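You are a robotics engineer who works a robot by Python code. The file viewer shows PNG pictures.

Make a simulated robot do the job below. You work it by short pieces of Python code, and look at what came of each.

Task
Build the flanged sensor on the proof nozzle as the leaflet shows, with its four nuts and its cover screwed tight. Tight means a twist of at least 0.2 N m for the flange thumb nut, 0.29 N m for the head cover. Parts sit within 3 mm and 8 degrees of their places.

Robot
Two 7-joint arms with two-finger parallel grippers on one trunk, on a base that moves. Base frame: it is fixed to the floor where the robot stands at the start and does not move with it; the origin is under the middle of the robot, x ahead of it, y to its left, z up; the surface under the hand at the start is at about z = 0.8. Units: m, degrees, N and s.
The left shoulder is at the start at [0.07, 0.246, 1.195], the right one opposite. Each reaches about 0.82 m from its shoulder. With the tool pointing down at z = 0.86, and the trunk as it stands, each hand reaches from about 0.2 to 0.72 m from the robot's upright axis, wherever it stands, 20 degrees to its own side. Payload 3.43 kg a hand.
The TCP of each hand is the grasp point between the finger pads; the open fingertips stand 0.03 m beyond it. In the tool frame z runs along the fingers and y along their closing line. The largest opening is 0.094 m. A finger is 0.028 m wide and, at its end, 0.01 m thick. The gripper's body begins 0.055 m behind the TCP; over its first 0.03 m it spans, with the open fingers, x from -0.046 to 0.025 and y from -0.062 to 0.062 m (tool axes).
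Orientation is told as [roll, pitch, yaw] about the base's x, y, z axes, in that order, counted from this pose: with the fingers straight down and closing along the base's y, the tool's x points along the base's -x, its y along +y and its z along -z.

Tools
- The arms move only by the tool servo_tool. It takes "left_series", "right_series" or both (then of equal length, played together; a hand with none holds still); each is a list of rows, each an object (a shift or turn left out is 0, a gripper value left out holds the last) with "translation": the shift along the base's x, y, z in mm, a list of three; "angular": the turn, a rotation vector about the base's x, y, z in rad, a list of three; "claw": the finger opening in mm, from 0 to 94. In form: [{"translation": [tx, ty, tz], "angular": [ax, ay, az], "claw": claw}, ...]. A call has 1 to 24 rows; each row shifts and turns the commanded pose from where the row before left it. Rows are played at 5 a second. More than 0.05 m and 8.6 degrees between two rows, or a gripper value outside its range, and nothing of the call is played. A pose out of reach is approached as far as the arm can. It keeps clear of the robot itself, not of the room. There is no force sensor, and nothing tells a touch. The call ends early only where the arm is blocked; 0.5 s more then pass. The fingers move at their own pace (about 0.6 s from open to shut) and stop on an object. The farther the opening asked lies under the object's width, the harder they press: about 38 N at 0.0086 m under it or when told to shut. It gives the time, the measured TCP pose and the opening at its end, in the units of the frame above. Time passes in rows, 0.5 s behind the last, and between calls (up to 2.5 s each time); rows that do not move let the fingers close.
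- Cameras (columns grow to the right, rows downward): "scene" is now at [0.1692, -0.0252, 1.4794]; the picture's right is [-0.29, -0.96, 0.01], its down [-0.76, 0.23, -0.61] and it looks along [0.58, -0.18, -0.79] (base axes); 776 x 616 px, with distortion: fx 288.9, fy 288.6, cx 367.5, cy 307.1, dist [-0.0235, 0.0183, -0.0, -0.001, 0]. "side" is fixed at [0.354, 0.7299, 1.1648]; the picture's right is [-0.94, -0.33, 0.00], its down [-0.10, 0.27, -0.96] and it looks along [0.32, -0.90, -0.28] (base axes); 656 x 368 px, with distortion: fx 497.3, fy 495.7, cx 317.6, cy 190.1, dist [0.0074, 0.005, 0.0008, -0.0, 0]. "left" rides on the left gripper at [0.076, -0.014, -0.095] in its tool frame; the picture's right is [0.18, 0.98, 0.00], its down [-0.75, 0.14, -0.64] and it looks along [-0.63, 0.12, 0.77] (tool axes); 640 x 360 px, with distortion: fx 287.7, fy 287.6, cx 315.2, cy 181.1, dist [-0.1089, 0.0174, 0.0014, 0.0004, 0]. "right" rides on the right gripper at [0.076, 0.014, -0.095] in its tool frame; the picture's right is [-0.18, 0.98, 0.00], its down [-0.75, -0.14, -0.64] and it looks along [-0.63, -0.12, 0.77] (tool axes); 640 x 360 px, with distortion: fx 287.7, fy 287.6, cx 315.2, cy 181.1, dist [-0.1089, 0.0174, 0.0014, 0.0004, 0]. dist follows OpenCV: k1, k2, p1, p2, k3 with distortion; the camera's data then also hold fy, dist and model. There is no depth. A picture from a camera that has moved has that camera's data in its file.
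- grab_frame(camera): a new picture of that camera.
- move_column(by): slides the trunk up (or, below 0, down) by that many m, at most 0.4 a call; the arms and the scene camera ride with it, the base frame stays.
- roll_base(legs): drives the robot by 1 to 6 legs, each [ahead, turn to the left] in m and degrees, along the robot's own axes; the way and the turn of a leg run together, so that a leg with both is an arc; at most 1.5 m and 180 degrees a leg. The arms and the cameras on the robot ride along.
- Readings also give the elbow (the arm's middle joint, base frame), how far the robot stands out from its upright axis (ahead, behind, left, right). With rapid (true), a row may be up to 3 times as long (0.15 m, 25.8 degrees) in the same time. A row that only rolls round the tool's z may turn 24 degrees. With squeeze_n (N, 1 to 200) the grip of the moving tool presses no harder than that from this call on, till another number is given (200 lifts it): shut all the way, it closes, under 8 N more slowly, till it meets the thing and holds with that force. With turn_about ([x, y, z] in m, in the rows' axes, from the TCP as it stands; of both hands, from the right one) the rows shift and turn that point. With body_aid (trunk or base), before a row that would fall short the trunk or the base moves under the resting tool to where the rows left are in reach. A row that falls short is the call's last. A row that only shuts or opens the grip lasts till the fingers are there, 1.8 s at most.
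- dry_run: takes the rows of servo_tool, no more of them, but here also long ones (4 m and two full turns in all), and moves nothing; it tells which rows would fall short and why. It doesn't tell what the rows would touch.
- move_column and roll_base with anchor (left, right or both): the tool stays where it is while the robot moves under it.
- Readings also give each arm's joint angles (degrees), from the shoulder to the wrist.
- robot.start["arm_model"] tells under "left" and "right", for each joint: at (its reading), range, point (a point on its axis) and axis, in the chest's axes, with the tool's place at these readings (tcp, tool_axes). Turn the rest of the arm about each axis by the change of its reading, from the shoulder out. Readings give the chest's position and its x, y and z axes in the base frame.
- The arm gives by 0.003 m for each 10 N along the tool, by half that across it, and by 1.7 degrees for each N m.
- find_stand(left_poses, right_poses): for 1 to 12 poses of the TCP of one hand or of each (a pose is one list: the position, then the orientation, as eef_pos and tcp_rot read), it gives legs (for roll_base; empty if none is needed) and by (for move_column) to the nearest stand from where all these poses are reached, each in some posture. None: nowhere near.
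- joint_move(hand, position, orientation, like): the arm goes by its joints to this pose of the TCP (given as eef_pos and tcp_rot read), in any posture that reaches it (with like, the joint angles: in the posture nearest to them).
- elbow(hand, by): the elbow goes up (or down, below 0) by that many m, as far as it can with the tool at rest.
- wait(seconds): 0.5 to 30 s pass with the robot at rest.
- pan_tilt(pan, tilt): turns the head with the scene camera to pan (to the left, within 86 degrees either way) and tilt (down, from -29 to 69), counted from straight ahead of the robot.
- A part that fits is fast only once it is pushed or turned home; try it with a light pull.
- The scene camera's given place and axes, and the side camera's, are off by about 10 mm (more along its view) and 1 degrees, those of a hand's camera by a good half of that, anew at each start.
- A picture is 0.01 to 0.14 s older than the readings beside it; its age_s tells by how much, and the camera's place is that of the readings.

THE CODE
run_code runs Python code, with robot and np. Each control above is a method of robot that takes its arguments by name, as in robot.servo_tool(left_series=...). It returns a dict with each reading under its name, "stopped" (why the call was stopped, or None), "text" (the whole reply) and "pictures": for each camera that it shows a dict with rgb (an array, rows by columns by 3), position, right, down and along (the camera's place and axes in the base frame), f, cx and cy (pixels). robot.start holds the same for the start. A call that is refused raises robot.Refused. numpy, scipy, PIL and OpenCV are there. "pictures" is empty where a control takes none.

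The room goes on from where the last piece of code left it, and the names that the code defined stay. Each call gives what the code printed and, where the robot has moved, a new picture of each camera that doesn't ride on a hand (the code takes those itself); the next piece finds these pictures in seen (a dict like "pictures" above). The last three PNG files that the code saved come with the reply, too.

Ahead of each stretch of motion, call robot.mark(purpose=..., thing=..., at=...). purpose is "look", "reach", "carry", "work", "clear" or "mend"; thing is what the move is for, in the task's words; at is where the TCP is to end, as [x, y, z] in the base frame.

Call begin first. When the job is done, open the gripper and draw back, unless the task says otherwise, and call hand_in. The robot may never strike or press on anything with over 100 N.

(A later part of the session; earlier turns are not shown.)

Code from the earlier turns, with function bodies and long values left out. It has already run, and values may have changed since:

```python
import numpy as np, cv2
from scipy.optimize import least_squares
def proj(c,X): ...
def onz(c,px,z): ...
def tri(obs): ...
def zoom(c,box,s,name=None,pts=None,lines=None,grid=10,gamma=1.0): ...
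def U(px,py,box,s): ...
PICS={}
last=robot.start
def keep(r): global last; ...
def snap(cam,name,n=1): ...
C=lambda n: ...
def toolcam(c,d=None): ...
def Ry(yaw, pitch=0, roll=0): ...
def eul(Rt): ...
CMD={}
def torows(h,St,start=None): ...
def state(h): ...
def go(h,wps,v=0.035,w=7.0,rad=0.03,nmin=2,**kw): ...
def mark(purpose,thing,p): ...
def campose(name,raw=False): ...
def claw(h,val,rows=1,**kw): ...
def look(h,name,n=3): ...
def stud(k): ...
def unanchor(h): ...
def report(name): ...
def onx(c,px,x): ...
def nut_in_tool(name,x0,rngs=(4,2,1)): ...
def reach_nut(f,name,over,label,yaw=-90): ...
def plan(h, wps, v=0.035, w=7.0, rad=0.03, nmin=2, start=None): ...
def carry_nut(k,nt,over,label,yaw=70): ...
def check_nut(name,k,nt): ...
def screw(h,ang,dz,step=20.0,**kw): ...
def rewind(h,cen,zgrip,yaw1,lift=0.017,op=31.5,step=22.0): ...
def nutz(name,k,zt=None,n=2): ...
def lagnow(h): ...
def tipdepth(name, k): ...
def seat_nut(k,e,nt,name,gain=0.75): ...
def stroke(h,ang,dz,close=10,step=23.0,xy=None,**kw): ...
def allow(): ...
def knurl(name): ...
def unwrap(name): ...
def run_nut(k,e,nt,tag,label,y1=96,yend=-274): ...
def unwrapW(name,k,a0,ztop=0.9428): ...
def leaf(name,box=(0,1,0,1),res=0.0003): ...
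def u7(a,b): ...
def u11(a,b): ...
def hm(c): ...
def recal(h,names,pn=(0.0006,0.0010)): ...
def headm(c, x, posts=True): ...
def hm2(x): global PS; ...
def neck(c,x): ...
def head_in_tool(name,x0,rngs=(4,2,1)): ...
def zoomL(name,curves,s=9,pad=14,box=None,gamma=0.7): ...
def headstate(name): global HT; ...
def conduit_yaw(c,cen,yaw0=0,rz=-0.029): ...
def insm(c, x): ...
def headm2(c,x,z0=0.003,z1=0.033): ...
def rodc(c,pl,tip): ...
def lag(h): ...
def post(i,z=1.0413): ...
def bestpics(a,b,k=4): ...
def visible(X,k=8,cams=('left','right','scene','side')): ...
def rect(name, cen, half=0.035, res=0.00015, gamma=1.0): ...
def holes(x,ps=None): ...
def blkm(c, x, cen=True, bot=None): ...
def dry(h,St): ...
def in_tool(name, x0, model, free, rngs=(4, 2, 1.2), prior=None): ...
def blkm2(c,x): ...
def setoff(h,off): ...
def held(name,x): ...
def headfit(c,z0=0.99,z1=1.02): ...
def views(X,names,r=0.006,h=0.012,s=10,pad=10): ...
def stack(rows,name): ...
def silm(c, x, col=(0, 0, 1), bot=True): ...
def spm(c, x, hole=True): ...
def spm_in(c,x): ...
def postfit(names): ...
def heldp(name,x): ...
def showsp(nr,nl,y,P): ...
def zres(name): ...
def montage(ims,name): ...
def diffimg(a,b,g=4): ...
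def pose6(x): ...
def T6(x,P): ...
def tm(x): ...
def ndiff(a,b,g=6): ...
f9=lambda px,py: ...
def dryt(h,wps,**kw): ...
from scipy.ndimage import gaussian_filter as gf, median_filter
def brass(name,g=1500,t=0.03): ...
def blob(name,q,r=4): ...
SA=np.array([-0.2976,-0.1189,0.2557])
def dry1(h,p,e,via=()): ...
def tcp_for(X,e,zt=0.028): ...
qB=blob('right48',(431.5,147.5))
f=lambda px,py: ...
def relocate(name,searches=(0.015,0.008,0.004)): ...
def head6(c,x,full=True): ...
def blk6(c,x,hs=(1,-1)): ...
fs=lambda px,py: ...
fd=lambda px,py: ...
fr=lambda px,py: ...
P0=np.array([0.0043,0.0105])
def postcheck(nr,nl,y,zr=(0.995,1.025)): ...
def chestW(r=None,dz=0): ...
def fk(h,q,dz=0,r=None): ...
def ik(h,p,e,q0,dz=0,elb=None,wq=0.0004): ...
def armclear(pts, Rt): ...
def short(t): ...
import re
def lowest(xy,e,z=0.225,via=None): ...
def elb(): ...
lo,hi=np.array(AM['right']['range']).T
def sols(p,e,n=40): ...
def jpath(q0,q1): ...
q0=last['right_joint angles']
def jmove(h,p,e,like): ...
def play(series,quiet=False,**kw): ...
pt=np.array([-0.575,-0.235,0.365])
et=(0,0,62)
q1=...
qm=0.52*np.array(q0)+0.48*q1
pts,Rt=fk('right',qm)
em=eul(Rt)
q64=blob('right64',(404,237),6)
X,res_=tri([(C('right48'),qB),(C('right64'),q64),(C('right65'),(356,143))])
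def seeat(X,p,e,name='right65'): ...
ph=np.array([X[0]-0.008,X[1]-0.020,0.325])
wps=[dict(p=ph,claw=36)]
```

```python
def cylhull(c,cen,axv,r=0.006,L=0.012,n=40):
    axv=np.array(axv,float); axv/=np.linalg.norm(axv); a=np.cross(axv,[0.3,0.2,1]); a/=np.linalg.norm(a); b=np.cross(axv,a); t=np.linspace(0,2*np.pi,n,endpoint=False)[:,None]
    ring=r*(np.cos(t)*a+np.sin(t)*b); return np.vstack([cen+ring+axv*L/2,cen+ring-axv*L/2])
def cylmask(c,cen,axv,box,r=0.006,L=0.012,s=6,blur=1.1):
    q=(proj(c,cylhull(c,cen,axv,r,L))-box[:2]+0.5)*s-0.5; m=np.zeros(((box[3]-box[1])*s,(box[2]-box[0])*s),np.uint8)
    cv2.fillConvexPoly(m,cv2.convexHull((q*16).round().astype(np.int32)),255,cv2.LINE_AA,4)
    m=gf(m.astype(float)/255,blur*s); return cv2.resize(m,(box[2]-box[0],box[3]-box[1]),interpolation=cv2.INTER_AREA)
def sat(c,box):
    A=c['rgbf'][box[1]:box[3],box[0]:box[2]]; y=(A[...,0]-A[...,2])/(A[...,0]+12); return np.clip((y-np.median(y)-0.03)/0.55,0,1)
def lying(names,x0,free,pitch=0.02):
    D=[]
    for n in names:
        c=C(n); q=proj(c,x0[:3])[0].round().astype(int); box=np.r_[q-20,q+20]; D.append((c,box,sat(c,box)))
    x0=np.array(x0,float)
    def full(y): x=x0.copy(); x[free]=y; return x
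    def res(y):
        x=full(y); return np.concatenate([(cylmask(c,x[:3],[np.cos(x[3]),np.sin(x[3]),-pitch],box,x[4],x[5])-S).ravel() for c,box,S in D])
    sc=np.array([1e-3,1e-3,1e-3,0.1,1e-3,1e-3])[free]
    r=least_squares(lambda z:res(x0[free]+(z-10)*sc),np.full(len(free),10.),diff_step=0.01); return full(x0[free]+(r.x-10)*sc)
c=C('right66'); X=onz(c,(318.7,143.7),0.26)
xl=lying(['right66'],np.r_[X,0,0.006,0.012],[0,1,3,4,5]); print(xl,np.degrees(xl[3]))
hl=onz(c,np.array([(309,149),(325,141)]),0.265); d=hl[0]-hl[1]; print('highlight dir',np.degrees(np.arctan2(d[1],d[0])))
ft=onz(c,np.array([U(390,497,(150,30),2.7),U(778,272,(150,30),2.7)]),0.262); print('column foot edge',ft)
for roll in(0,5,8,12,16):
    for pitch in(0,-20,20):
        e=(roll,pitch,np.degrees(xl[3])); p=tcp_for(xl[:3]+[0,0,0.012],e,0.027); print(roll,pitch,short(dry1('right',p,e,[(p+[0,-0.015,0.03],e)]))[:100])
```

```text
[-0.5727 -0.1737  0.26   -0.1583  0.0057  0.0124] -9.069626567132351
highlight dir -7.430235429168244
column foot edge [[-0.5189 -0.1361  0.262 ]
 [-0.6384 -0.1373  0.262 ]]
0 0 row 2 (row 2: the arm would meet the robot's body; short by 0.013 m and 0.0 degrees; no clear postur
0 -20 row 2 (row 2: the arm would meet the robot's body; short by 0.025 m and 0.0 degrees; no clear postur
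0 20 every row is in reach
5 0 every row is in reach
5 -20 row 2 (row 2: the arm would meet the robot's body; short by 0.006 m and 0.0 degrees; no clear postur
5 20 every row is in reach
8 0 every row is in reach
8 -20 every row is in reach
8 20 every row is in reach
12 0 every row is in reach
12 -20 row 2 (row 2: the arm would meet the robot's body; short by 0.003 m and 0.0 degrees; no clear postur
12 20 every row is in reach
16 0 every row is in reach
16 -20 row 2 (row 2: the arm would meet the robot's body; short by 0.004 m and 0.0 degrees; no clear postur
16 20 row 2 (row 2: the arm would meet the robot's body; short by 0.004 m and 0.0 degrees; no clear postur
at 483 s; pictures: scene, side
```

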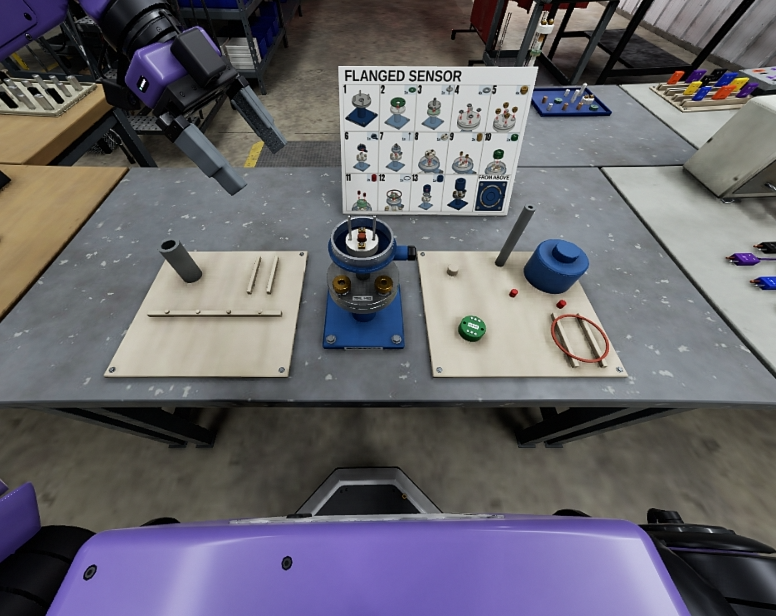

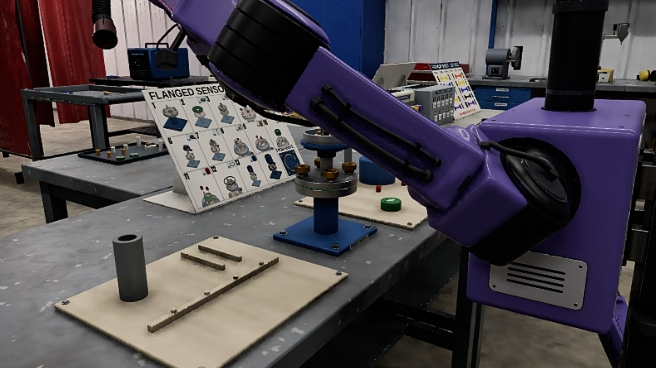

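```python
def dry2(h,seq):
    St=np.array([np.r_[q,ee,cl] for q,ee,cl in seq]); return robot.dry_run(**{h+'_series':torows(h,St)})['text']
def depth(xy,e,cl,z=0.235):
    p=tcp_for(np.r_[xy[:2],z],e,0.030); p1=tcp_for(np.r_[xy[:2],0.285],e,0.030)
    t=dry2('right',[(p1+[0,-0.02,0.01],e,cl),(p1,e,cl),(p,e,cl)]); m=re.search(r'row ([\d, ]+) \(row \d+: (.*?); short by ([\d.]+) m and ([\d.]+)',t)
    return (round(z+float(m.group(3)),3),m.group(1),m.group(2)[:22],m.group(4)) if m else t[:60]
for roll in(0,2,3,4,6): print('diam',roll,[depth(xl,(roll,1,-8),cl) for cl in(14,19)])
for off in(0,0.003,0.006,0.009): print('ends',off,[depth(xl[:2]+[0,-off],(0,pt_,82),20) for pt_ in(0,-3)])
```

```text
diam 0 [(0.241, '2, 3', 'the arm would meet the', '0.0'), (0.241, '2, 3', 'the arm would meet the', '0.0')]
diam 2 [(0.274, '3', 'the arm would meet the', '0.0'), (0.274, '3', 'the arm would meet the', '0.0')]
diam 3 [(0.263, '3', 'the arm would meet the', '0.0'), (0.263, '3', 'the arm would meet the', '0.0')]
diam 4 [(0.263, '3', 'the arm would meet the', '0.0'), (0.263, '3', 'the arm would meet the', '0.0')]
diam 6 [(0.265, '3', 'the arm would meet the', '0.0'), (0.265, '3', 'the arm would meet the', '0.0')]
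ends 0 [(0.279, '3', 'the arm would meet the', '0.0'), (0.264, '3', 'the arm would meet the', '0.0')]
ends 0.003 [(0.263, '3', 'the arm would meet the', '0.0'), (0.264, '3', 'the arm would meet the', '0.0')]
ends 0.006 [(0.262, '3', 'the arm would meet the', '0.0'), (0.264, '3', 'the arm would meet the', '0.0')]
ends 0.009 [(0.262, '3', 'the arm would meet the', '0.0'), (0.264, '3', 'the arm would meet the', '0.0')]
at 483 s; pictures: scene, side
```

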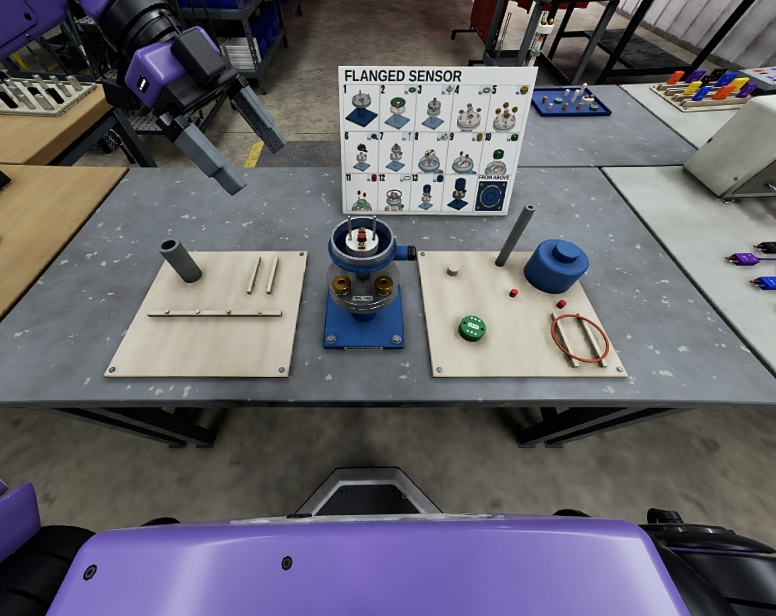

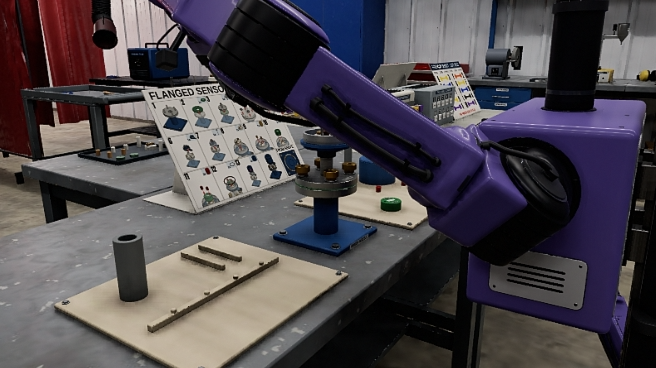

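```python
def depth2(xy,e,cl,z0=0.270,z1=0.250):
    p=lambda z:tcp_for(np.r_[xy[:2],z],e,0.030); zs=np.linspace(z0,z1,21)
    t=dry2('right',[(p(0.29)+[0,-0.02,0.0],e,cl),(p(0.28),e,cl)]+[(p(z),e,cl) for z in zs]); m=re.search(r'row ([\d, ]+) \(row \d+: (.*?); short by ([\d.]+) m and ([\d.]+)',t)
    if not m: return t[:60]
    k=int(m.group(1).split(',')[0])-3; return (round(zs[max(k,0)],4),k,m.group(3),m.group(4))
for off in(0.003,0.006,0.02): print('ends',off,[depth2(xl[:2]+[0,-off],(r_,0,82),20) for r_ in(0,-1.4,1.4)])
for roll in(3,4,6): print('diam',roll,[depth2(xl,(roll,p_,-8),18) for p_ in(0,1.4)])
print('A',depth2(SA,(0,0,0),20,0.262,0.242))
```

```text
ends 0.003 [(np.float64(0.257), 13, '0.003', '0.0'), (np.float64(0.258), 12, '0.003', '0.0'), (np.float64(0.256), 14, '0.004', '0.0')]
ends 0.006 [(np.float64(0.257), 13, '0.003', '0.0'), (np.float64(0.258), 12, '0.003', '0.0'), (np.float64(0.256), 14, '0.004', '0.0')]
ends 0.02 [(np.float64(0.257), 13, '0.003', '0.0'), (np.float64(0.258), 12, '0.003', '0.0'), (np.float64(0.256), 14, '0.004', '0.0')]
diam 3 [(np.float64(0.27), 0, '0.006', '0.0'), (np.float64(0.268), 2, '0.003', '0.0')]
diam 4 [(np.float64(0.259), 11, '0.003', '0.0'), (np.float64(0.259), 11, '0.003', '0.0')]
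diam 6 [(np.float64(0.26), 10, '0.003', '0.0'), (np.float64(0.259), 11, '0.004', '0.0')]
A (np.float64(0.252), 10, '0.003', '0.0')
at 483 s; pictures: scene, side
```

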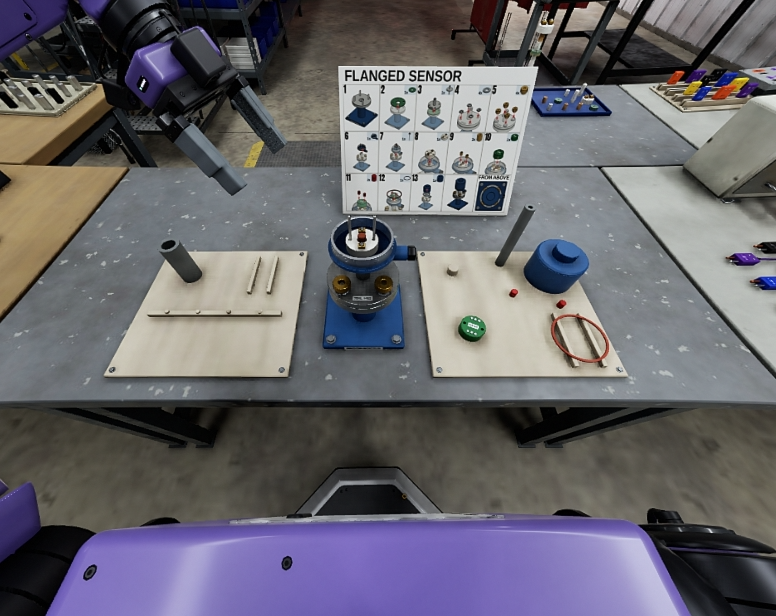

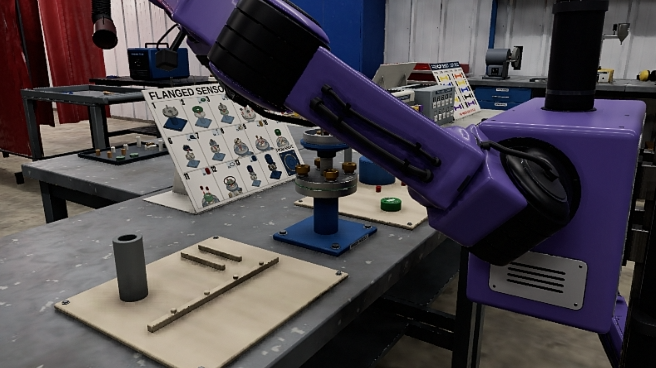

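```python
eB=(1.4,0,82); xo=Ry(82)[:,0]
pg=tcp_for(np.r_[xl[:2]+0.003*xo[:2],0.2585],eB,0.030); print(pg)
go('right',[dict(p=pg+[0,-0.004,0.022],e=eB,claw=22,rad=0.004),dict(p=pg+[0,0,0.0135],v=0.005)],v=0.012); elb()
snap('right','right67',8); c=C('right67'); print(campose('right67'))
x7=lying(['right67'],xl,[0,1,3,4,5]); print(x7,np.degrees(x7[3]))
montage([zoom(PICS['right67'],(200,50,440,230),4,gamma=0.6,grid=20,pts=proj(c,x7[:3])),zoom(PICS['right67'],(275,105,345,175),10,gamma=0.6,pts=proj(c,cylhull(c,x7[:3],[np.cos(x7[3]),np.sin(x7[3]),-0.02],x7[4],x7[5],12)))],'a.png')
```

```text
[-0.5723 -0.1768  0.2885]
right t=485.1 cmd [-0.5723 -0.1768  0.302 ] [ 1.4  0.  82. ] | meas-cmd [-0.7 -0.8 -0.4] [ 0.3 -0.2 -0.2] open 0.0224 j [-1.4, 25.0, 59.6, 69.7, -33.6, 57.9, -147.3]
elbow [-0.42  -0.358  0.72 ] clear 0.153
(array([-0.5724, -0.1787,  0.3014]), array([ 1.5784,  0.0198, 81.9691]))
[-0.5732 -0.1743  0.26   -0.1303  0.0055  0.013 ] -7.464716136174888
at 485 s; pictures: scene, side, a.png
```

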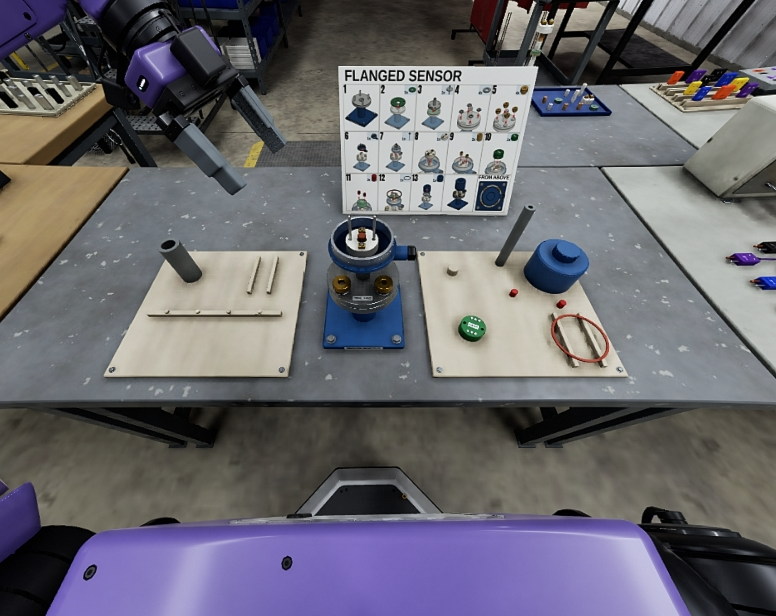

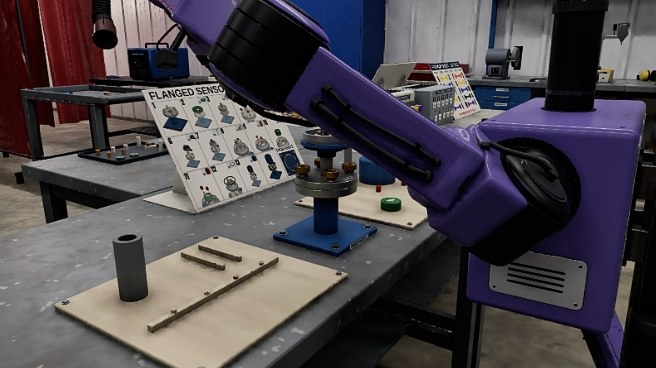

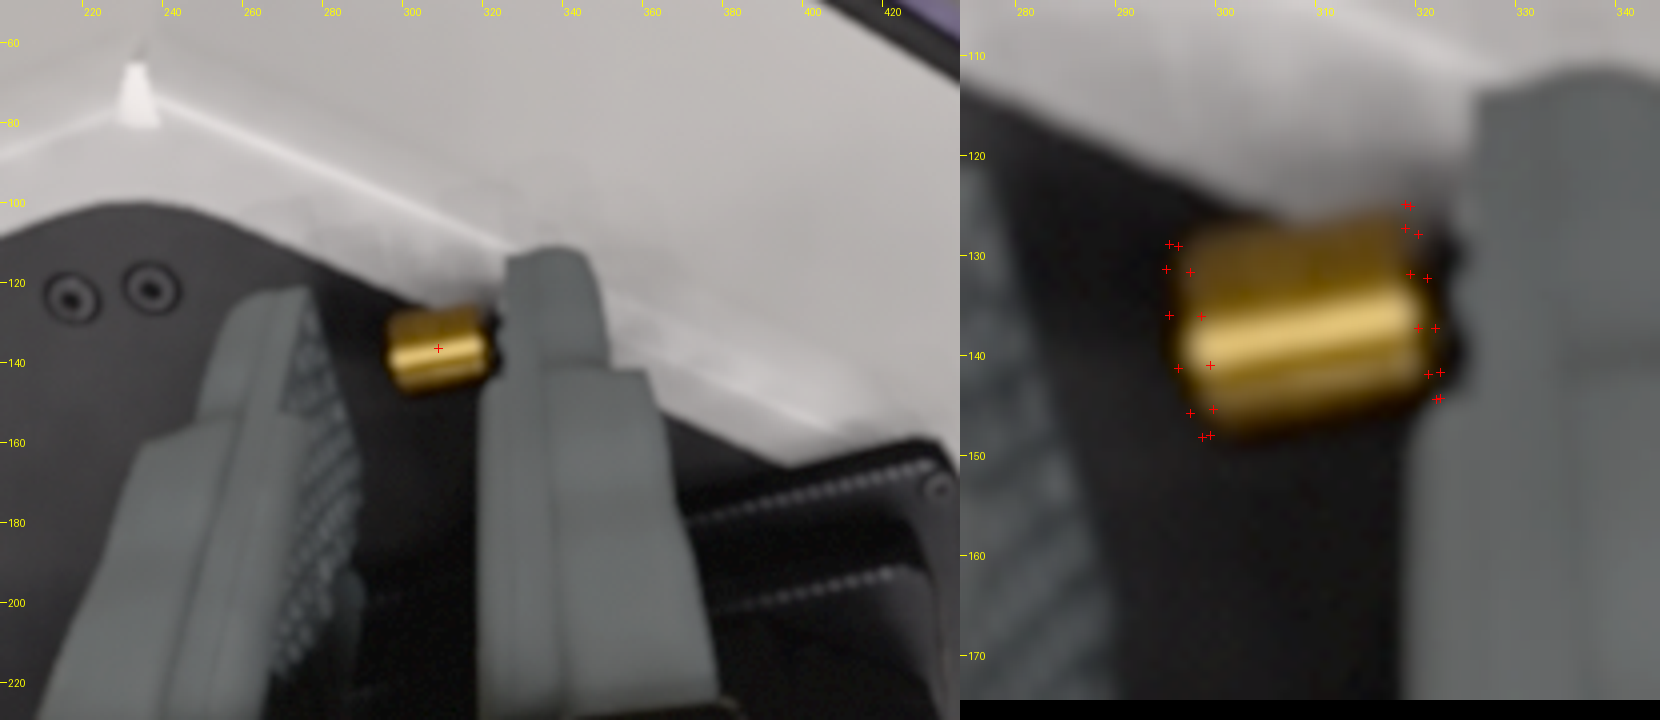

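```python
go('right',[dict(p=pg+[-0.0005,0.0005,0],claw=20)],v=0.004)
snap('right','right68',6); print(campose('right68'))
claw('right',0,squeeze_n=20)
snap('right','right69',6)
go('right',[dict(d=[0,-0.003,0.02])],v=0.005)
snap('right','right70',6)
montage([zoom(PICS[n],(265,100,350,185),7,gamma=0.6) for n in('right68','right69','right70')],'a.png')
```

```text
right t=486.7 cmd [-0.5728 -0.1763  0.2885] [ 1.4  0.  82. ] | meas-cmd [-0.8 -0.1  1.6] [ 0.4 -0.3 -0.2] open 0.0205 j [-2.2, 22.9, 59.8, 65.3, -32.7, 55.2, -145.8]
(array([-0.5731, -0.1766,  0.2896]), array([ 1.7589, -0.1249, 81.9816]))
right t=488.0 cmd [-0.5728 -0.1763  0.2885] [ 1.4  0.  82. ] | meas-cmd [-0.3 -0.7  2. ] [ 0.4 -0.1 -0.2] open 0.012 j [-2.0, 22.8, 59.6, 65.4, -32.5, 55.4, -145.9]
right t=489.8 cmd [-0.5728 -0.1793  0.3085] [ 1.4  0.  82. ] | meas-cmd [-0.4 -0.6  1.2] [-0.1 -0.2  0.1] open 0.012 j [-1.1, 26.4, 59.3, 72.3, -34.7, 59.6, -147.9]
at 490 s; pictures: scene, side, a.png
```

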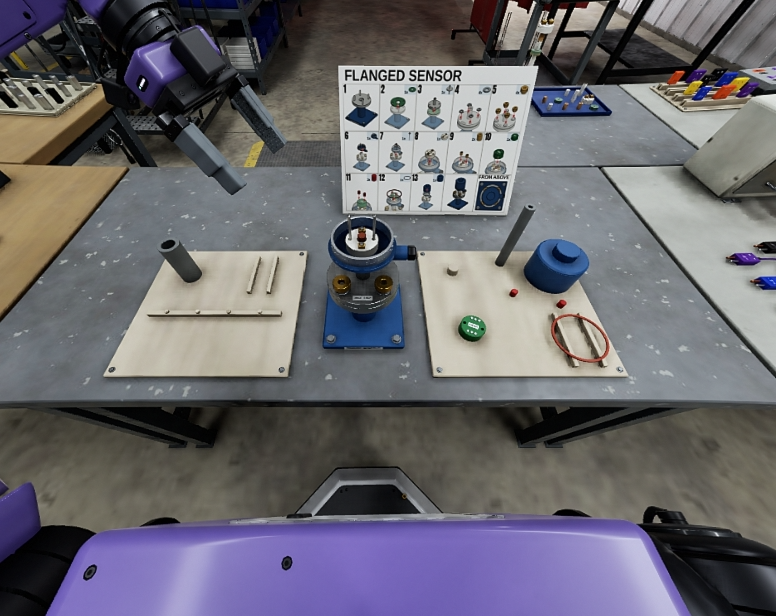

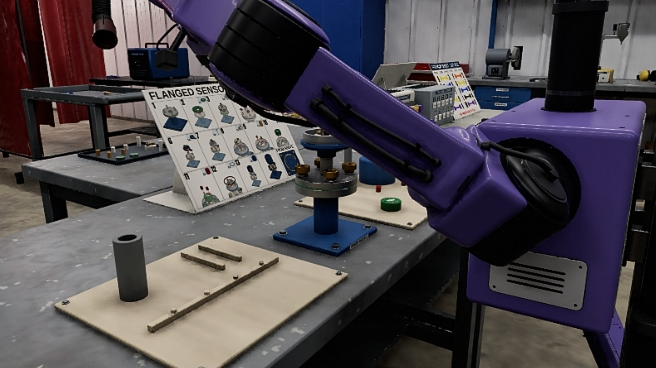

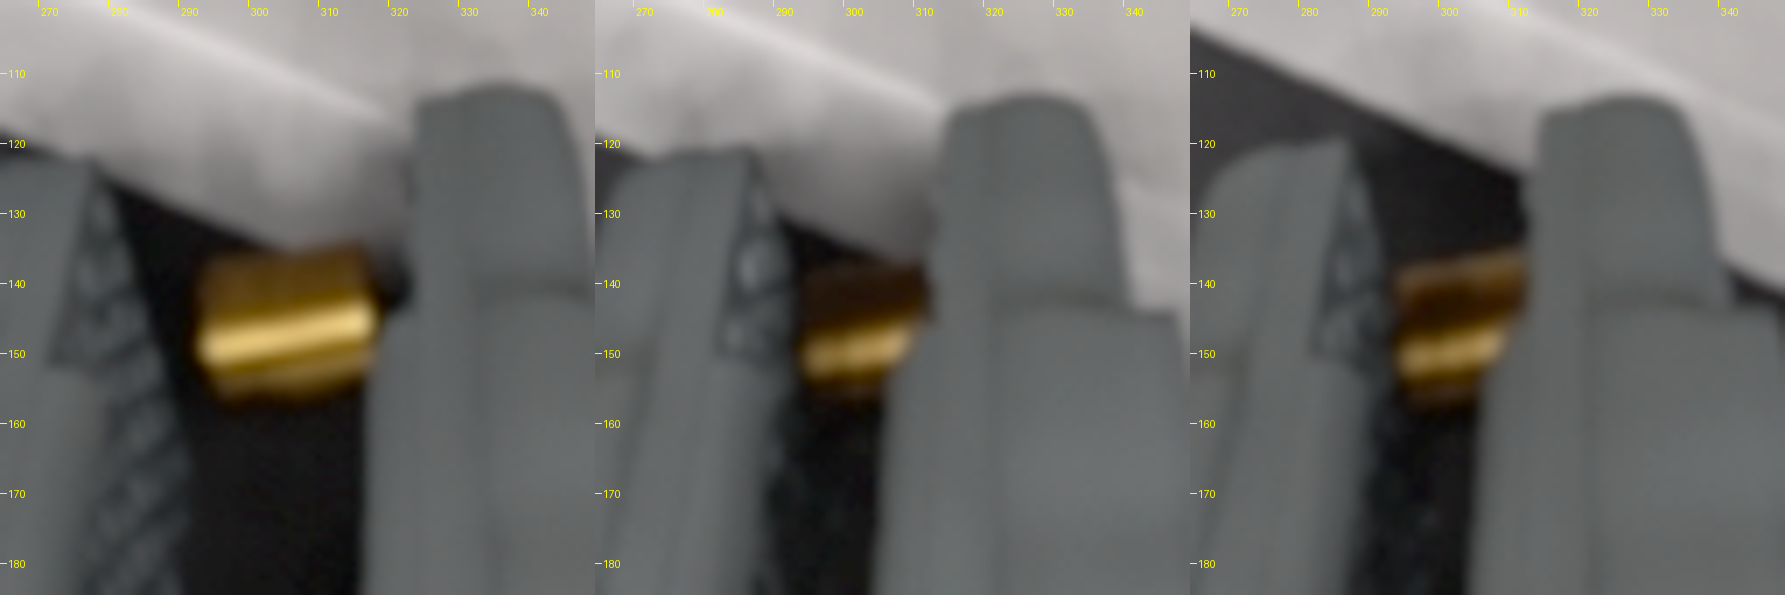

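```python
def jinfo(q0,q1,n=21):
    cl=[];tp=[];tl=[]
    for s in np.linspace(0,1,n):
        pts,Rt=fk('right',np.array(q0)*(1-s)+np.array(q1)*s); cl.append(armclear(pts,Rt)); tp.append(pts[7]); tl.append(np.degrees(np.arccos(-Rt[2,2])))
    tp=np.array(tp); d=tp[-1]-tp[0]; s=np.clip((tp-tp[0])@d/(d@d+1e-12),0,1); off=np.linalg.norm(tp-tp[0]-np.outer(s,d),axis=1).max()
    return dict(clear=round(float(min(cl)),3),bow=round(float(off),3),sink=round(float(min(tp[0,2],tp[-1,2])-tp[:,2].min()),3),tilt=round(max(tl)))
MOFF=np.array([-0.022,0,0.005])
qn=np.array(last['right_joint angles'])
for yaw in(0,45,90):
    for el in[(-0.3,-0.38,1.22),(-0.35,-0.5,1.12)]:
        q,pts,ep,er=ik('right',np.array([-0.08,-0.40,0.95])+MOFF,(0,0,yaw),np.array([140,40,20,110,-40,-70,-20.]),0,np.array(el),wq=0.0001); print(yaw,q.round(0),pts[3].round(2),round(ep,4),jinfo(qn,q))
qT=ik('right',np.array([-0.08,-0.40,0.95])+MOFF,(0,0,90),np.array([140,40,20,110,-40,-70,-20.]),0,np.array((-0.3,-0.38,1.22)),wq=0.0001)[0]
for s in np.linspace(0,1,9):
    q=qn*(1-s)+qT*s; pts,Rt=fk('right',q); print(q.round(0),pts[7].round(2),eul(Rt).round(0),round(armclear(pts,Rt),3))
```

```text
code157:5: RuntimeWarning: invalid value encountered in arccos
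  pts,Rt=fk('right',np.array(q0)*(1-s)+np.array(q1)*s); cl.append(armclear(pts,Rt)); tp.append(pts[7]); tl.append(np.degrees(np.arccos(-Rt[2,2])))
0 [ 169.   89.   37.  119.  -17. -146.   92.] [-0.38 -0.54  1.01] 0.0004 {'clear': -0.065, 'bow': 0.289, 'sink': 0.015, 'tilt': 41}
0 [ 169.   89.   37.  120.  -17. -146.   92.] [-0.38 -0.54  1.01] 0.0002 {'clear': -0.065, 'bow': 0.289, 'sink': 0.015, 'tilt': 41}
45 [ 169.   89.   37.  119.  -17. -146.   47.] [-0.38 -0.54  1.01] 0.0004 {'clear': -0.065, 'bow': 0.289, 'sink': 0.015, 'tilt': 41}
45 [ 169.   89.   37.  120.  -17. -146.   47.] [-0.38 -0.54  1.01] 0.0002 {'clear': -0.065, 'bow': 0.289, 'sink': 0.015, 'tilt': 41}
90 [ 169.   89.   37.  119.  -17. -146.    2.] [-0.38 -0.54  1.01] 0.0004 {'clear': -0.065, 'bow': 0.289, 'sink': 0.015, 'tilt': 41}
90 [ 169.   89.   37.  120.  -17. -146.    2.] [-0.38 -0.54  1.01] 0.0002 {'clear': -0.065, 'bow': 0.289, 'sink': 0.015, 'tilt': 41}
[  -1.   26.   59.   72.  -35.   60. -148.] [-0.59 -0.18  0.3 ] [-0. -0. 82.] 0.152
[  20.   34.   57.   78.  -32.   34. -129.] [-0.4  -0.18  0.29] [ -1. -16.  78.] 0.067
[  41.   42.   54.   84.  -30.    8. -111.] [-0.25 -0.19  0.34] [  3. -28.  75.] -0.001
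[ 63.  50.  51.  90. -28. -18. -92.] [-0.14 -0.2   0.44] [ 11. -35.  72.] -0.06
[ 84.  57.  48.  96. -26. -43. -73.] [-0.07 -0.23  0.57] [ 19. -37.  72.] -0.065
[105.  65.  45. 102. -23. -69. -54.] [-0.05 -0.26  0.69] [ 23. -34.  75.] -0.065
[126.  73.  43. 108. -21. -95. -36.] [-0.07 -0.3   0.8 ] [ 21. -27.  81.] -0.034
[ 148.   81.   40.  114.  -19. -120.  -17.] [-0.09 -0.35  0.88] [ 14. -15.  88.] 0.016
[ 169.   89.   37.  119.  -17. -146.    2.] [-0.1  -0.4   0.96] [ 0.  0. 90.] 0.085
at 490 s; pictures: none, as the robot has not moved
```

```python
def jinfo(q0,q1,dz=0,n=15):
    cl=[];tp=[];tl=[]
    for s in np.linspace(0,1,n):
        pts,Rt=fk('right',np.array(q0)*(1-s)+np.array(q1)*s,dz); cl.append(armclear(pts,Rt)); tp.append(pts[7]); tl.append(np.degrees(np.arccos(np.clip(-Rt[2,2],-1,1))))
    tp=np.array(tp); d=tp[-1]-tp[0]; s=np.clip((tp-tp[0])@d/(d@d+1e-12),0,1); off=np.linalg.norm(tp-tp[0]-np.outer(s,d),axis=1).max()
    return dict(clear=round(float(min(cl)),3),bow=round(float(off),3),sink=round(float(min(tp[0,2],tp[-1,2])-tp[:,2].min()),3),tilt=round(max(tl)))
pC=np.array([-0.09,-0.42,0.96])
qC,pts,ep,er=ik('right',pC+MOFF,(0,0,45),np.array([145,45,-5,115,-35,-45,-30.]),0.2,None,wq=0.0003); print(qC.round(0),pts[3].round(2),ep)
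pA=np.array([-0.55,-0.27,0.365])
qa=ik('right',pA+MOFF,(0,0,62),np.array([0,45,62,90,-45,64,-131.]),0,None,wq=0.0003)[0]; print(qa.round(0))
best=[]
for j1 in(40,60,80,100):
  for j2 in(70,85,100):
    for j3 in(-20,0,20,40):
      for j4 in(70,90,105):
        qb=np.array([j1,j2,j3,j4,-40,10,-80.]); a=jinfo(qa,qb,0.2,7); b=jinfo(qb,qC,0.2,9)
        best.append((min(a['clear'],b['clear'],0.075)-0.5*max(0,a['bow']-0.12)-0.5*max(0,b['bow']-0.12)-0.0003*max(a['tilt'],b['tilt']),qb,a,b))
for s,qb,a,b in sorted(best,key=lambda t:-t[0])[:5]: print(round(s,3),qb,fk('right',qb,0.2)[0][7].round(2),a,b)
```

```text
[167.  34. -23. 126. -35. -41. -27.] [-0.32 -0.43  1.42] 9.492141591737756e-06
[   1.   50.   61.   95.  -43.   61. -131.]
-0.04 [ 80.  70. -20. 105. -40.  10. -80.] [-0.58 -0.51  0.7 ] {'clear': 0.191, 'bow': 0.053, 'sink': 0.0, 'tilt': 27} {'clear': -0.032, 'bow': 0.119, 'sink': 0.014, 'tilt': 27}
-0.047 [100. 100. -20. 105. -40.  10. -80.] [-0.51 -0.43  0.65] {'clear': 0.198, 'bow': 0.094, 'sink': 0.0, 'tilt': 11} {'clear': -0.04, 'bow': 0.108, 'sink': 0.0, 'tilt': 22}
-0.049 [100.  70. -20. 105. -40.  10. -80.] [-0.4  -0.51  0.67] {'clear': 0.129, 'bow': 0.054, 'sink': 0.005, 'tilt': 7} {'clear': -0.046, 'bow': 0.082, 'sink': 0.0, 'tilt': 11}
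-0.054 [ 80.  70. -20.  90. -40.  10. -80.] [-0.54 -0.64  0.69] {'clear': 0.181, 'bow': 0.062, 'sink': 0.006, 'tilt': 24} {'clear': -0.044, 'bow': 0.126, 'sink': 0.015, 'tilt': 24}
-0.055 [ 80.  85. -20. 105. -40.  10. -80.] [-0.64 -0.47  0.71] {'clear': 0.202, 'bow': 0.091, 'sink': 0.0, 'tilt': 26} {'clear': -0.038, 'bow': 0.138, 'sink': 0.026, 'tilt': 26}
at 490 s; pictures: none, as the robot has not moved
```

```python
for pL in([-0.30,-0.66,0.88],[-0.33,-0.70,0.86]):
  for q00 in([160,50,-55,105,-20,-35,-80.],[150,70,-35,100,-50,-45,-40.]):
    qL,pts,ep,er=ik('right',np.array(pL)+MOFF,(0,0,50),np.array(q00),0.2,None,wq=0.0003); print(pL,qL.round(0),pts[3].round(2),round(ep,4),jinfo(qa,qL,0.2))
pL=np.array([-0.30,-0.66,0.88]); qL=ik('right',pL+MOFF,(0,0,50),np.array([160,50,-55,105,-20,-35,-80.]),0.2,None,wq=0.0003)[0]
for s in np.linspace(0,1,9):
    q=qa*(1-s)+qL*s; pts,Rt=fk('right',q,0.2); print(q.round(0),pts[7].round(2),eul(Rt).round(0),round(armclear(pts,Rt),3))
```

```text
[-0.3, -0.66, 0.88] [ 169.   48.  -74.  105.    5.  -31. -118.] [-0.36 -0.49  1.36] 0.0 {'clear': 0.003, 'bow': 0.166, 'sink': 0.014, 'tilt': 12}
[-0.3, -0.66, 0.88] [ 169.   48.  -74.  105.    5.  -31. -118.] [-0.36 -0.49  1.36] 0.0 {'clear': 0.003, 'bow': 0.166, 'sink': 0.014, 'tilt': 12}
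[-0.33, -0.7, 0.86] [ 169.   55.  -78.   94.   11.  -34. -126.] [-0.37 -0.51  1.33] 0.0 {'clear': 0.021, 'bow': 0.166, 'sink': 0.017, 'tilt': 14}
[-0.33, -0.7, 0.86] [ 169.   55.  -78.   94.   11.  -34. -126.] [-0.37 -0.51  1.33] 0.0 {'clear': 0.021, 'bow': 0.166, 'sink': 0.017, 'tilt': 14}
[   1.   50.   61.   95.  -43.   61. -131.] [-0.57 -0.27  0.57] [-0. -0. 62.] 0.21
[  22.   50.   44.   96.  -37.   49. -130.] [-0.51 -0.29  0.56] [ 2. -5. 73.] 0.169
[  43.   49.   27.   98.  -31.   38. -128.] [-0.44 -0.34  0.56] [ 3. -5. 82.] 0.127
[  64.   49.   10.   99.  -25.   26. -126.] [-0.37 -0.41  0.58] [ 4. -1. 87.] 0.085
[  85.   49.   -6.  100.  -19.   15. -125.] [-0.31 -0.49  0.63] [ 5.  4. 88.] 0.039
[ 106.   49.  -23.  101.  -13.    4. -123.] [-0.27 -0.57  0.7 ] [ 5.  9. 83.] 0.006
[ 127.   49.  -40.  102.   -7.   -8. -122.] [-0.27 -0.63  0.78] [ 4. 11. 74.] 0.007
[ 148.   48.  -57.  103.   -1.  -19. -120.] [-0.29 -0.66  0.85] [ 1.  8. 63.] 0.06
[ 169.   48.  -74.  105.    5.  -31. -118.] [-0.32 -0.66  0.88] [ 0.  0. 50.] 0.109
at 490 s; pictures: none, as the robot has not moved
```

```python
pL=np.array([-0.28,-0.68,0.86]); qL=ik('right',pL+MOFF,(0,0,50),np.array([160,50,-55,105,-20,-35,-80.]),0.2,None,wq=0.0003)[0]; print(qL.round(0))
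best=[]
for j1 in(70,85,100,115):
  for j2 in(60,75,90):
    for j3 in(-60,-45,-30,-15):
      for j4 in(75,90,100):
        qb=np.array([j1,j2,j3,j4,-25,10,-120.]); a=jinfo(qa,qb,0.2,7); b=jinfo(qb,qL,0.2,9)
        best.append((min(a['clear'],b['clear'],0.07)-0.5*max(0,a['bow']-0.11)-0.5*max(0,b['bow']-0.11)-0.0005*max(a['tilt'],b['tilt']),qb,a,b))
best=sorted(best,key=lambda t:-t[0])
for s,qb,a,b in best[:5]: print(round(s,3),qb,fk('right',qb,0.2)[0][7].round(2),a,b)
```

```text
[ 169.   54.  -70.   97.   -3.  -33. -110.]
0.062 [ 100.   75.  -30.  100.  -25.   10. -120.] [-0.51 -0.57  0.68] {'clear': 0.172, 'bow': 0.069, 'sink': 0.004, 'tilt': 17} {'clear': 0.071, 'bow': 0.045, 'sink': 0.0, 'tilt': 17}
0.062 [ 100.   90.  -30.  100.  -25.   10. -120.] [-0.58 -0.51  0.67] {'clear': 0.195, 'bow': 0.092, 'sink': 0.001, 'tilt': 17} {'clear': 0.071, 'bow': 0.068, 'sink': 0.002, 'tilt': 17}
0.062 [ 115.   90.  -45.  100.  -25.   10. -120.] [-0.58 -0.51  0.67] {'clear': 0.19, 'bow': 0.104, 'sink': 0.001, 'tilt': 17} {'clear': 0.077, 'bow': 0.057, 'sink': 0.0, 'tilt': 17}
0.061 [ 115.   75.  -45.  100.  -25.   10. -120.] [-0.51 -0.6   0.7 ] {'clear': 0.167, 'bow': 0.086, 'sink': 0.005, 'tilt': 18} {'clear': 0.079, 'bow': 0.036, 'sink': 0.0, 'tilt': 18}
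0.06 [ 100.   90.  -30.   90.  -25.   10. -120.] [-0.58 -0.6   0.67] {'clear': 0.192, 'bow': 0.1, 'sink': 0.005, 'tilt': 20} {'clear': 0.071, 'bow': 0.071, 'sink': 0.002, 'tilt': 18}
at 490 s; pictures: none, as the robot has not moved
```

```python
SPOT=np.array([-0.06,-0.29,0.8066])
mark('mend','spacer',SPOT+[0,0,0.036])
go('right',[dict(p=[-0.57,-0.205,0.34],e=[0,0,75],rad=0.02),dict(p=pA,e=[0,0,62])],v=0.03); elb()
r=keep(robot.move_column(by=0.2,anchor='left')); CMD['right']['p']=CMD['right']['p']+[0,0,0.2]; print(r['stopped']); state('right'); state('left')
assert last['right_opening']>0.0115
qb=np.array([110,80,-40,100,-25,10,-120.]); pts,Rt=fk('right',qb); print(jinfo(last['right_joint angles'],qb),pts[7])
assert jinfo(last['right_joint angles'],qb)['clear']>0.08
jmove('right',pts[7]-MOFF,eul(Rt),qb); elb()
pL=np.array([-0.28,-0.68,0.85]); qL=ik('right',pL+MOFF,(0,0,50),np.array([160,54,-65,100,-10,-33,-110.]),0,None,wq=0.0003)[0]; ji=jinfo(last['right_joint angles'],qL); print(qL.round(0),ji)
assert ji['clear']>0.05
jmove('right',pL,(0,0,50),qL); elb()
wps=[dict(p=[-0.24,-0.62,0.90],rad=0.04),dict(p=[-0.12,-0.44,0.93],yaw=25,rad=0.08),dict(p=[SPOT[0],SPOT[1],0.90],yaw=0,rad=0.025),dict(p=[SPOT[0],SPOT[1],0.852],v=0.018)]
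print(dryt('right',wps,v=0.04))
snap('right','right71',4); zoom(PICS['right71'],(265,100,350,185),7,'a.png',gamma=0.6)
```

```text
right t=491.6 cmd [-0.55  -0.27   0.365] [ 0.  0. 62.] | meas-cmd [ 0.4 -0.1  0.2] [ 0.  -0.2  0.2] open 0.012 j [1.0, 48.5, 61.6, 92.7, -44.0, 60.1, -130.2]
elbow [-0.41  -0.455  0.782] clear 0.147
None
right t=495.1 cmd [-0.55  -0.27   0.565] [ 0.  0. 62.] | meas-cmd [ 1.1 -0.   0.6] [-0.1 -0.2  0.2] open 0.012 j [0.4, 48.1, 61.6, 92.1, -44.7, 60.3, -129.6]
left t=495.1 cmd [0.067  0.1397 1.1   ] [   0.  -35. -110.] | meas-cmd [ 0.9  0.8 -0.9] [-0.4 -0.4  0.8] open 0.0925 j [118.7, 47.3, 62.9, 92.0, -11.8, -87.4, -51.8]
{'clear': 0.167, 'bow': 0.091, 'sink': 0.003, 'tilt': 17} [-0.5301 -0.5671  0.6869]
None
right t=499.3 cmd [-0.5081 -0.5671  0.6819] [12.1 12.  59.6] | meas-cmd [-1.   0.1 -1.4] [ 0.3  0.3 -0. ] open 0.012 j [98.2, 81.5, -27.3, 97.4, -25.5, 10.0, -119.5]
elbow [-0.367 -0.544  1.174] clear 0.224
[ 169.   56.  -70.   96.   -3.  -31. -111.] {'clear': 0.067, 'bow': 0.052, 'sink': 0.0, 'tilt': 16}
None
right t=502.5 cmd [-0.28 -0.68  0.85] [ 0.  0. 50.] | meas-cmd [ 0.4  0.5 -1.2] [0.3 0.3 0.2] open 0.012 j [165.9, 56.2, -69.7, 96.6, 3.1, -30.0, -117.2]
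elbow [-0.354 -0.513  1.323] clear 0.079
every row is in reach
at 502 s; pictures: scene, side, a.png
```

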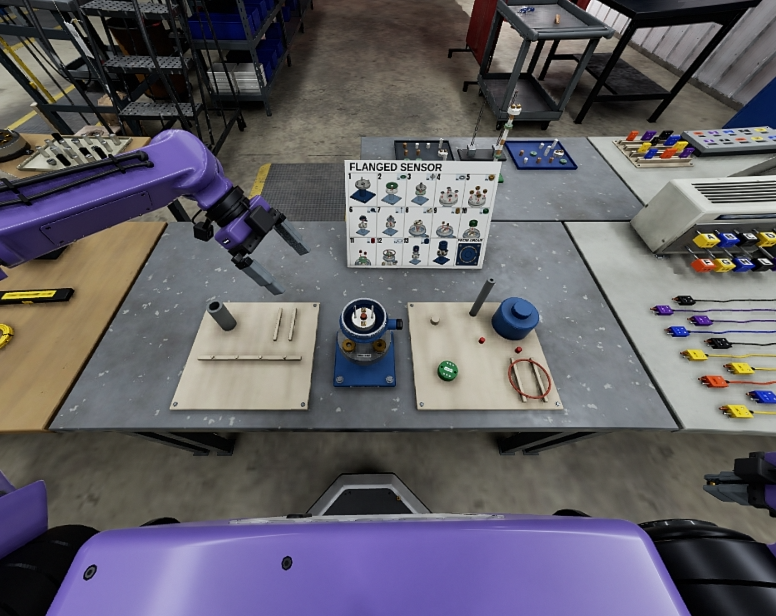

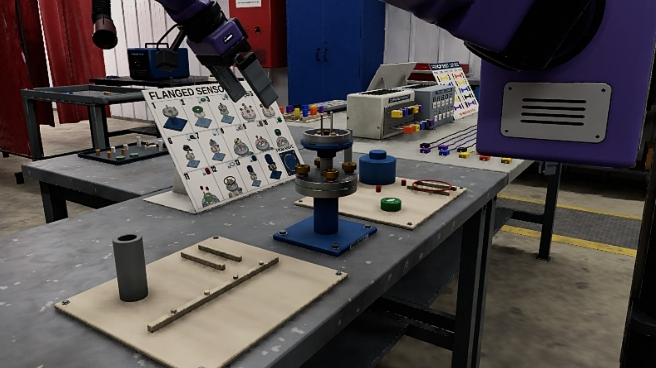

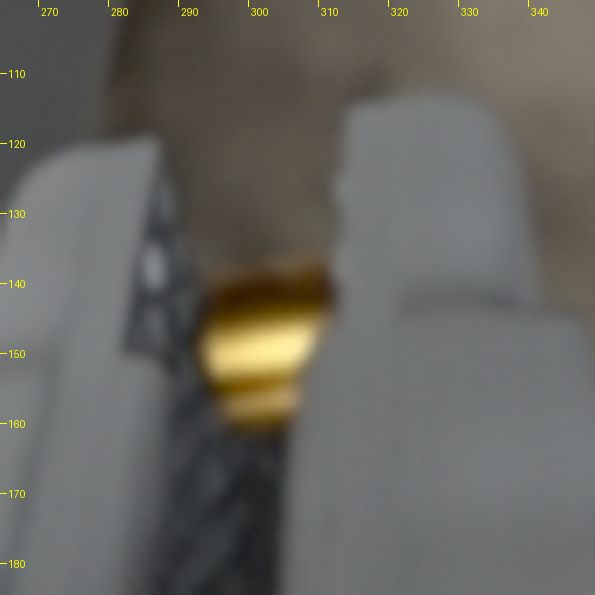

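```python
def solsT(p,e,n=16,seed=1):
    out=[]; rg=np.random.default_rng(seed)
    for i in range(n):
        q,pts,ep,er=ik('right',np.array(p)+MOFF,e,np.r_[rg.uniform([40,0,-40,60],[150,90,90,130]),rg.uniform(-150,150,3)],0,None,wq=0.00005)
        if ep<0.002 and er<0.5: out.append((np.minimum(q-lo,hi-q).min(),q,pts[3]))
    return sorted(out,key=lambda s:-s[0])
for a in(10,35,60,85):
    e=(0,90,a+180); z=Ry(e[2],e[1])[:,2]; p=np.r_[P0,1.05]-z*0.026
    print('approach',a,z.round(2))
    for m,q,E in solsT(p,e,12)[:4]: print('  ',round(m),q.round(0),E.round(2))
```

```text
approach 10 [ 0.98  0.17 -0.  ]
   13 [   5.   14.  121.  131.  142.  -72. -106.] [-0.36 -0.3   0.91]
   13 [108.   6.  53. 131. -47. 137.  78.] [-0.12 -0.26  1.27]
   13 [ 73.  23.  74. 131. -70. 126.  52.] [-0.13 -0.34  1.11]
   13 [ 116.   -1.   49.  131. -117. -135.   10.] [-0.13 -0.23  1.3 ]
approach 35 [ 0.82  0.57 -0.  ]
   7 [ 71.  46.  76. 137. -53.  71.  79.] [-0.19 -0.44  1.12]
   7 [115.  22.  40. 137. -52.  95. 106.] [-0.14 -0.35  1.29]
   7 [121.  14.  36. 137. -51.  99. 112.] [-0.14 -0.31  1.32]
   7 [ 135.   -7.   29.  137. -154. -107.   19.] [-0.18 -0.21  1.38]
approach 60 [ 0.5   0.87 -0.  ]
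   13 [ 67.  58.  86. 131. 129. -21. -53.] [-0.24 -0.49  1.12]
   13 [113.  42.  39. 131. 131. -51. -15.] [-0.18 -0.44  1.26]
   13 [116.  39.  36. 131. 132. -54. -12.] [-0.18 -0.43  1.28]
   13 [119.  36.  33. 131. 134. -58.  -9.] [-0.17 -0.41  1.29]
approach 85 [0.09 1.   0.  ]
   30 [ 71.  55.  88. 114.  14. -30.  71.] [-0.22 -0.48  1.13]
   30 [ 83.  54.  74. 114.  32. -32.  58.] [-0.21 -0.47  1.16]
   30 [ 66.  55.  93. 114.   7. -30.  77.] [-0.22 -0.48  1.12]
   30 [ 73.  55.  85. 114.  18. -31.  68.] [-0.22 -0.48  1.14]
at 502 s; pictures: none, as the robot has not moved
```

```python
SPOT=np.array([-0.085,-0.285,0.8066])
wps=[dict(p=[-0.24,-0.62,0.90],yaw=55,rad=0.04),dict(p=[-0.12,-0.44,0.93],yaw=80,rad=0.08),dict(p=[SPOT[0],SPOT[1],0.90],yaw=110,rad=0.025),dict(p=[SPOT[0],SPOT[1],0.852],v=0.018)]
t=dryt('right',wps,v=0.04); print(t); assert 'every row' in t
mark('mend','spacer',SPOT+[0,0,0.036])
go('right',wps,v=0.04); elb()
c=look('right','right72'); print(relocate('right72')); report('right72')
zoom(PICS['right72'],(0,0,640,360),2.2,'a.png',gamma=0.8,grid=40)
```

```text
every row is in reach
right t=506.3 cmd [-0.085 -0.285  0.852] [  0.   0. 110.] | meas-cmd [-0.4 -0.4 -0.7] [ 0.  -0.3  0.1] open 0.012 j [134.7, 5.1, -4.0, 129.1, -3.5, -4.6, -110.7]
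elbow [-0.173 -0.285  1.373] clear -0.015
located (1, np.float64(0.4937436355075841)) right72 pose [-0.0865 -0.2862  0.8495] [  0.13  -0.2  110.17] | pose-cmd [-1.5 -1.2 -2.5] abs [-1.5 -1.2 -2.5]
(5, np.float64(0.09477829503200763))
right72 pose [-0.086  -0.2857  0.8532] [  0.08  -0.22 110.15] | pose-cmd [-1.  -0.7  1.2] abs [-1.  -0.7  1.2]
at 506 s; pictures: scene, side, a.png
```

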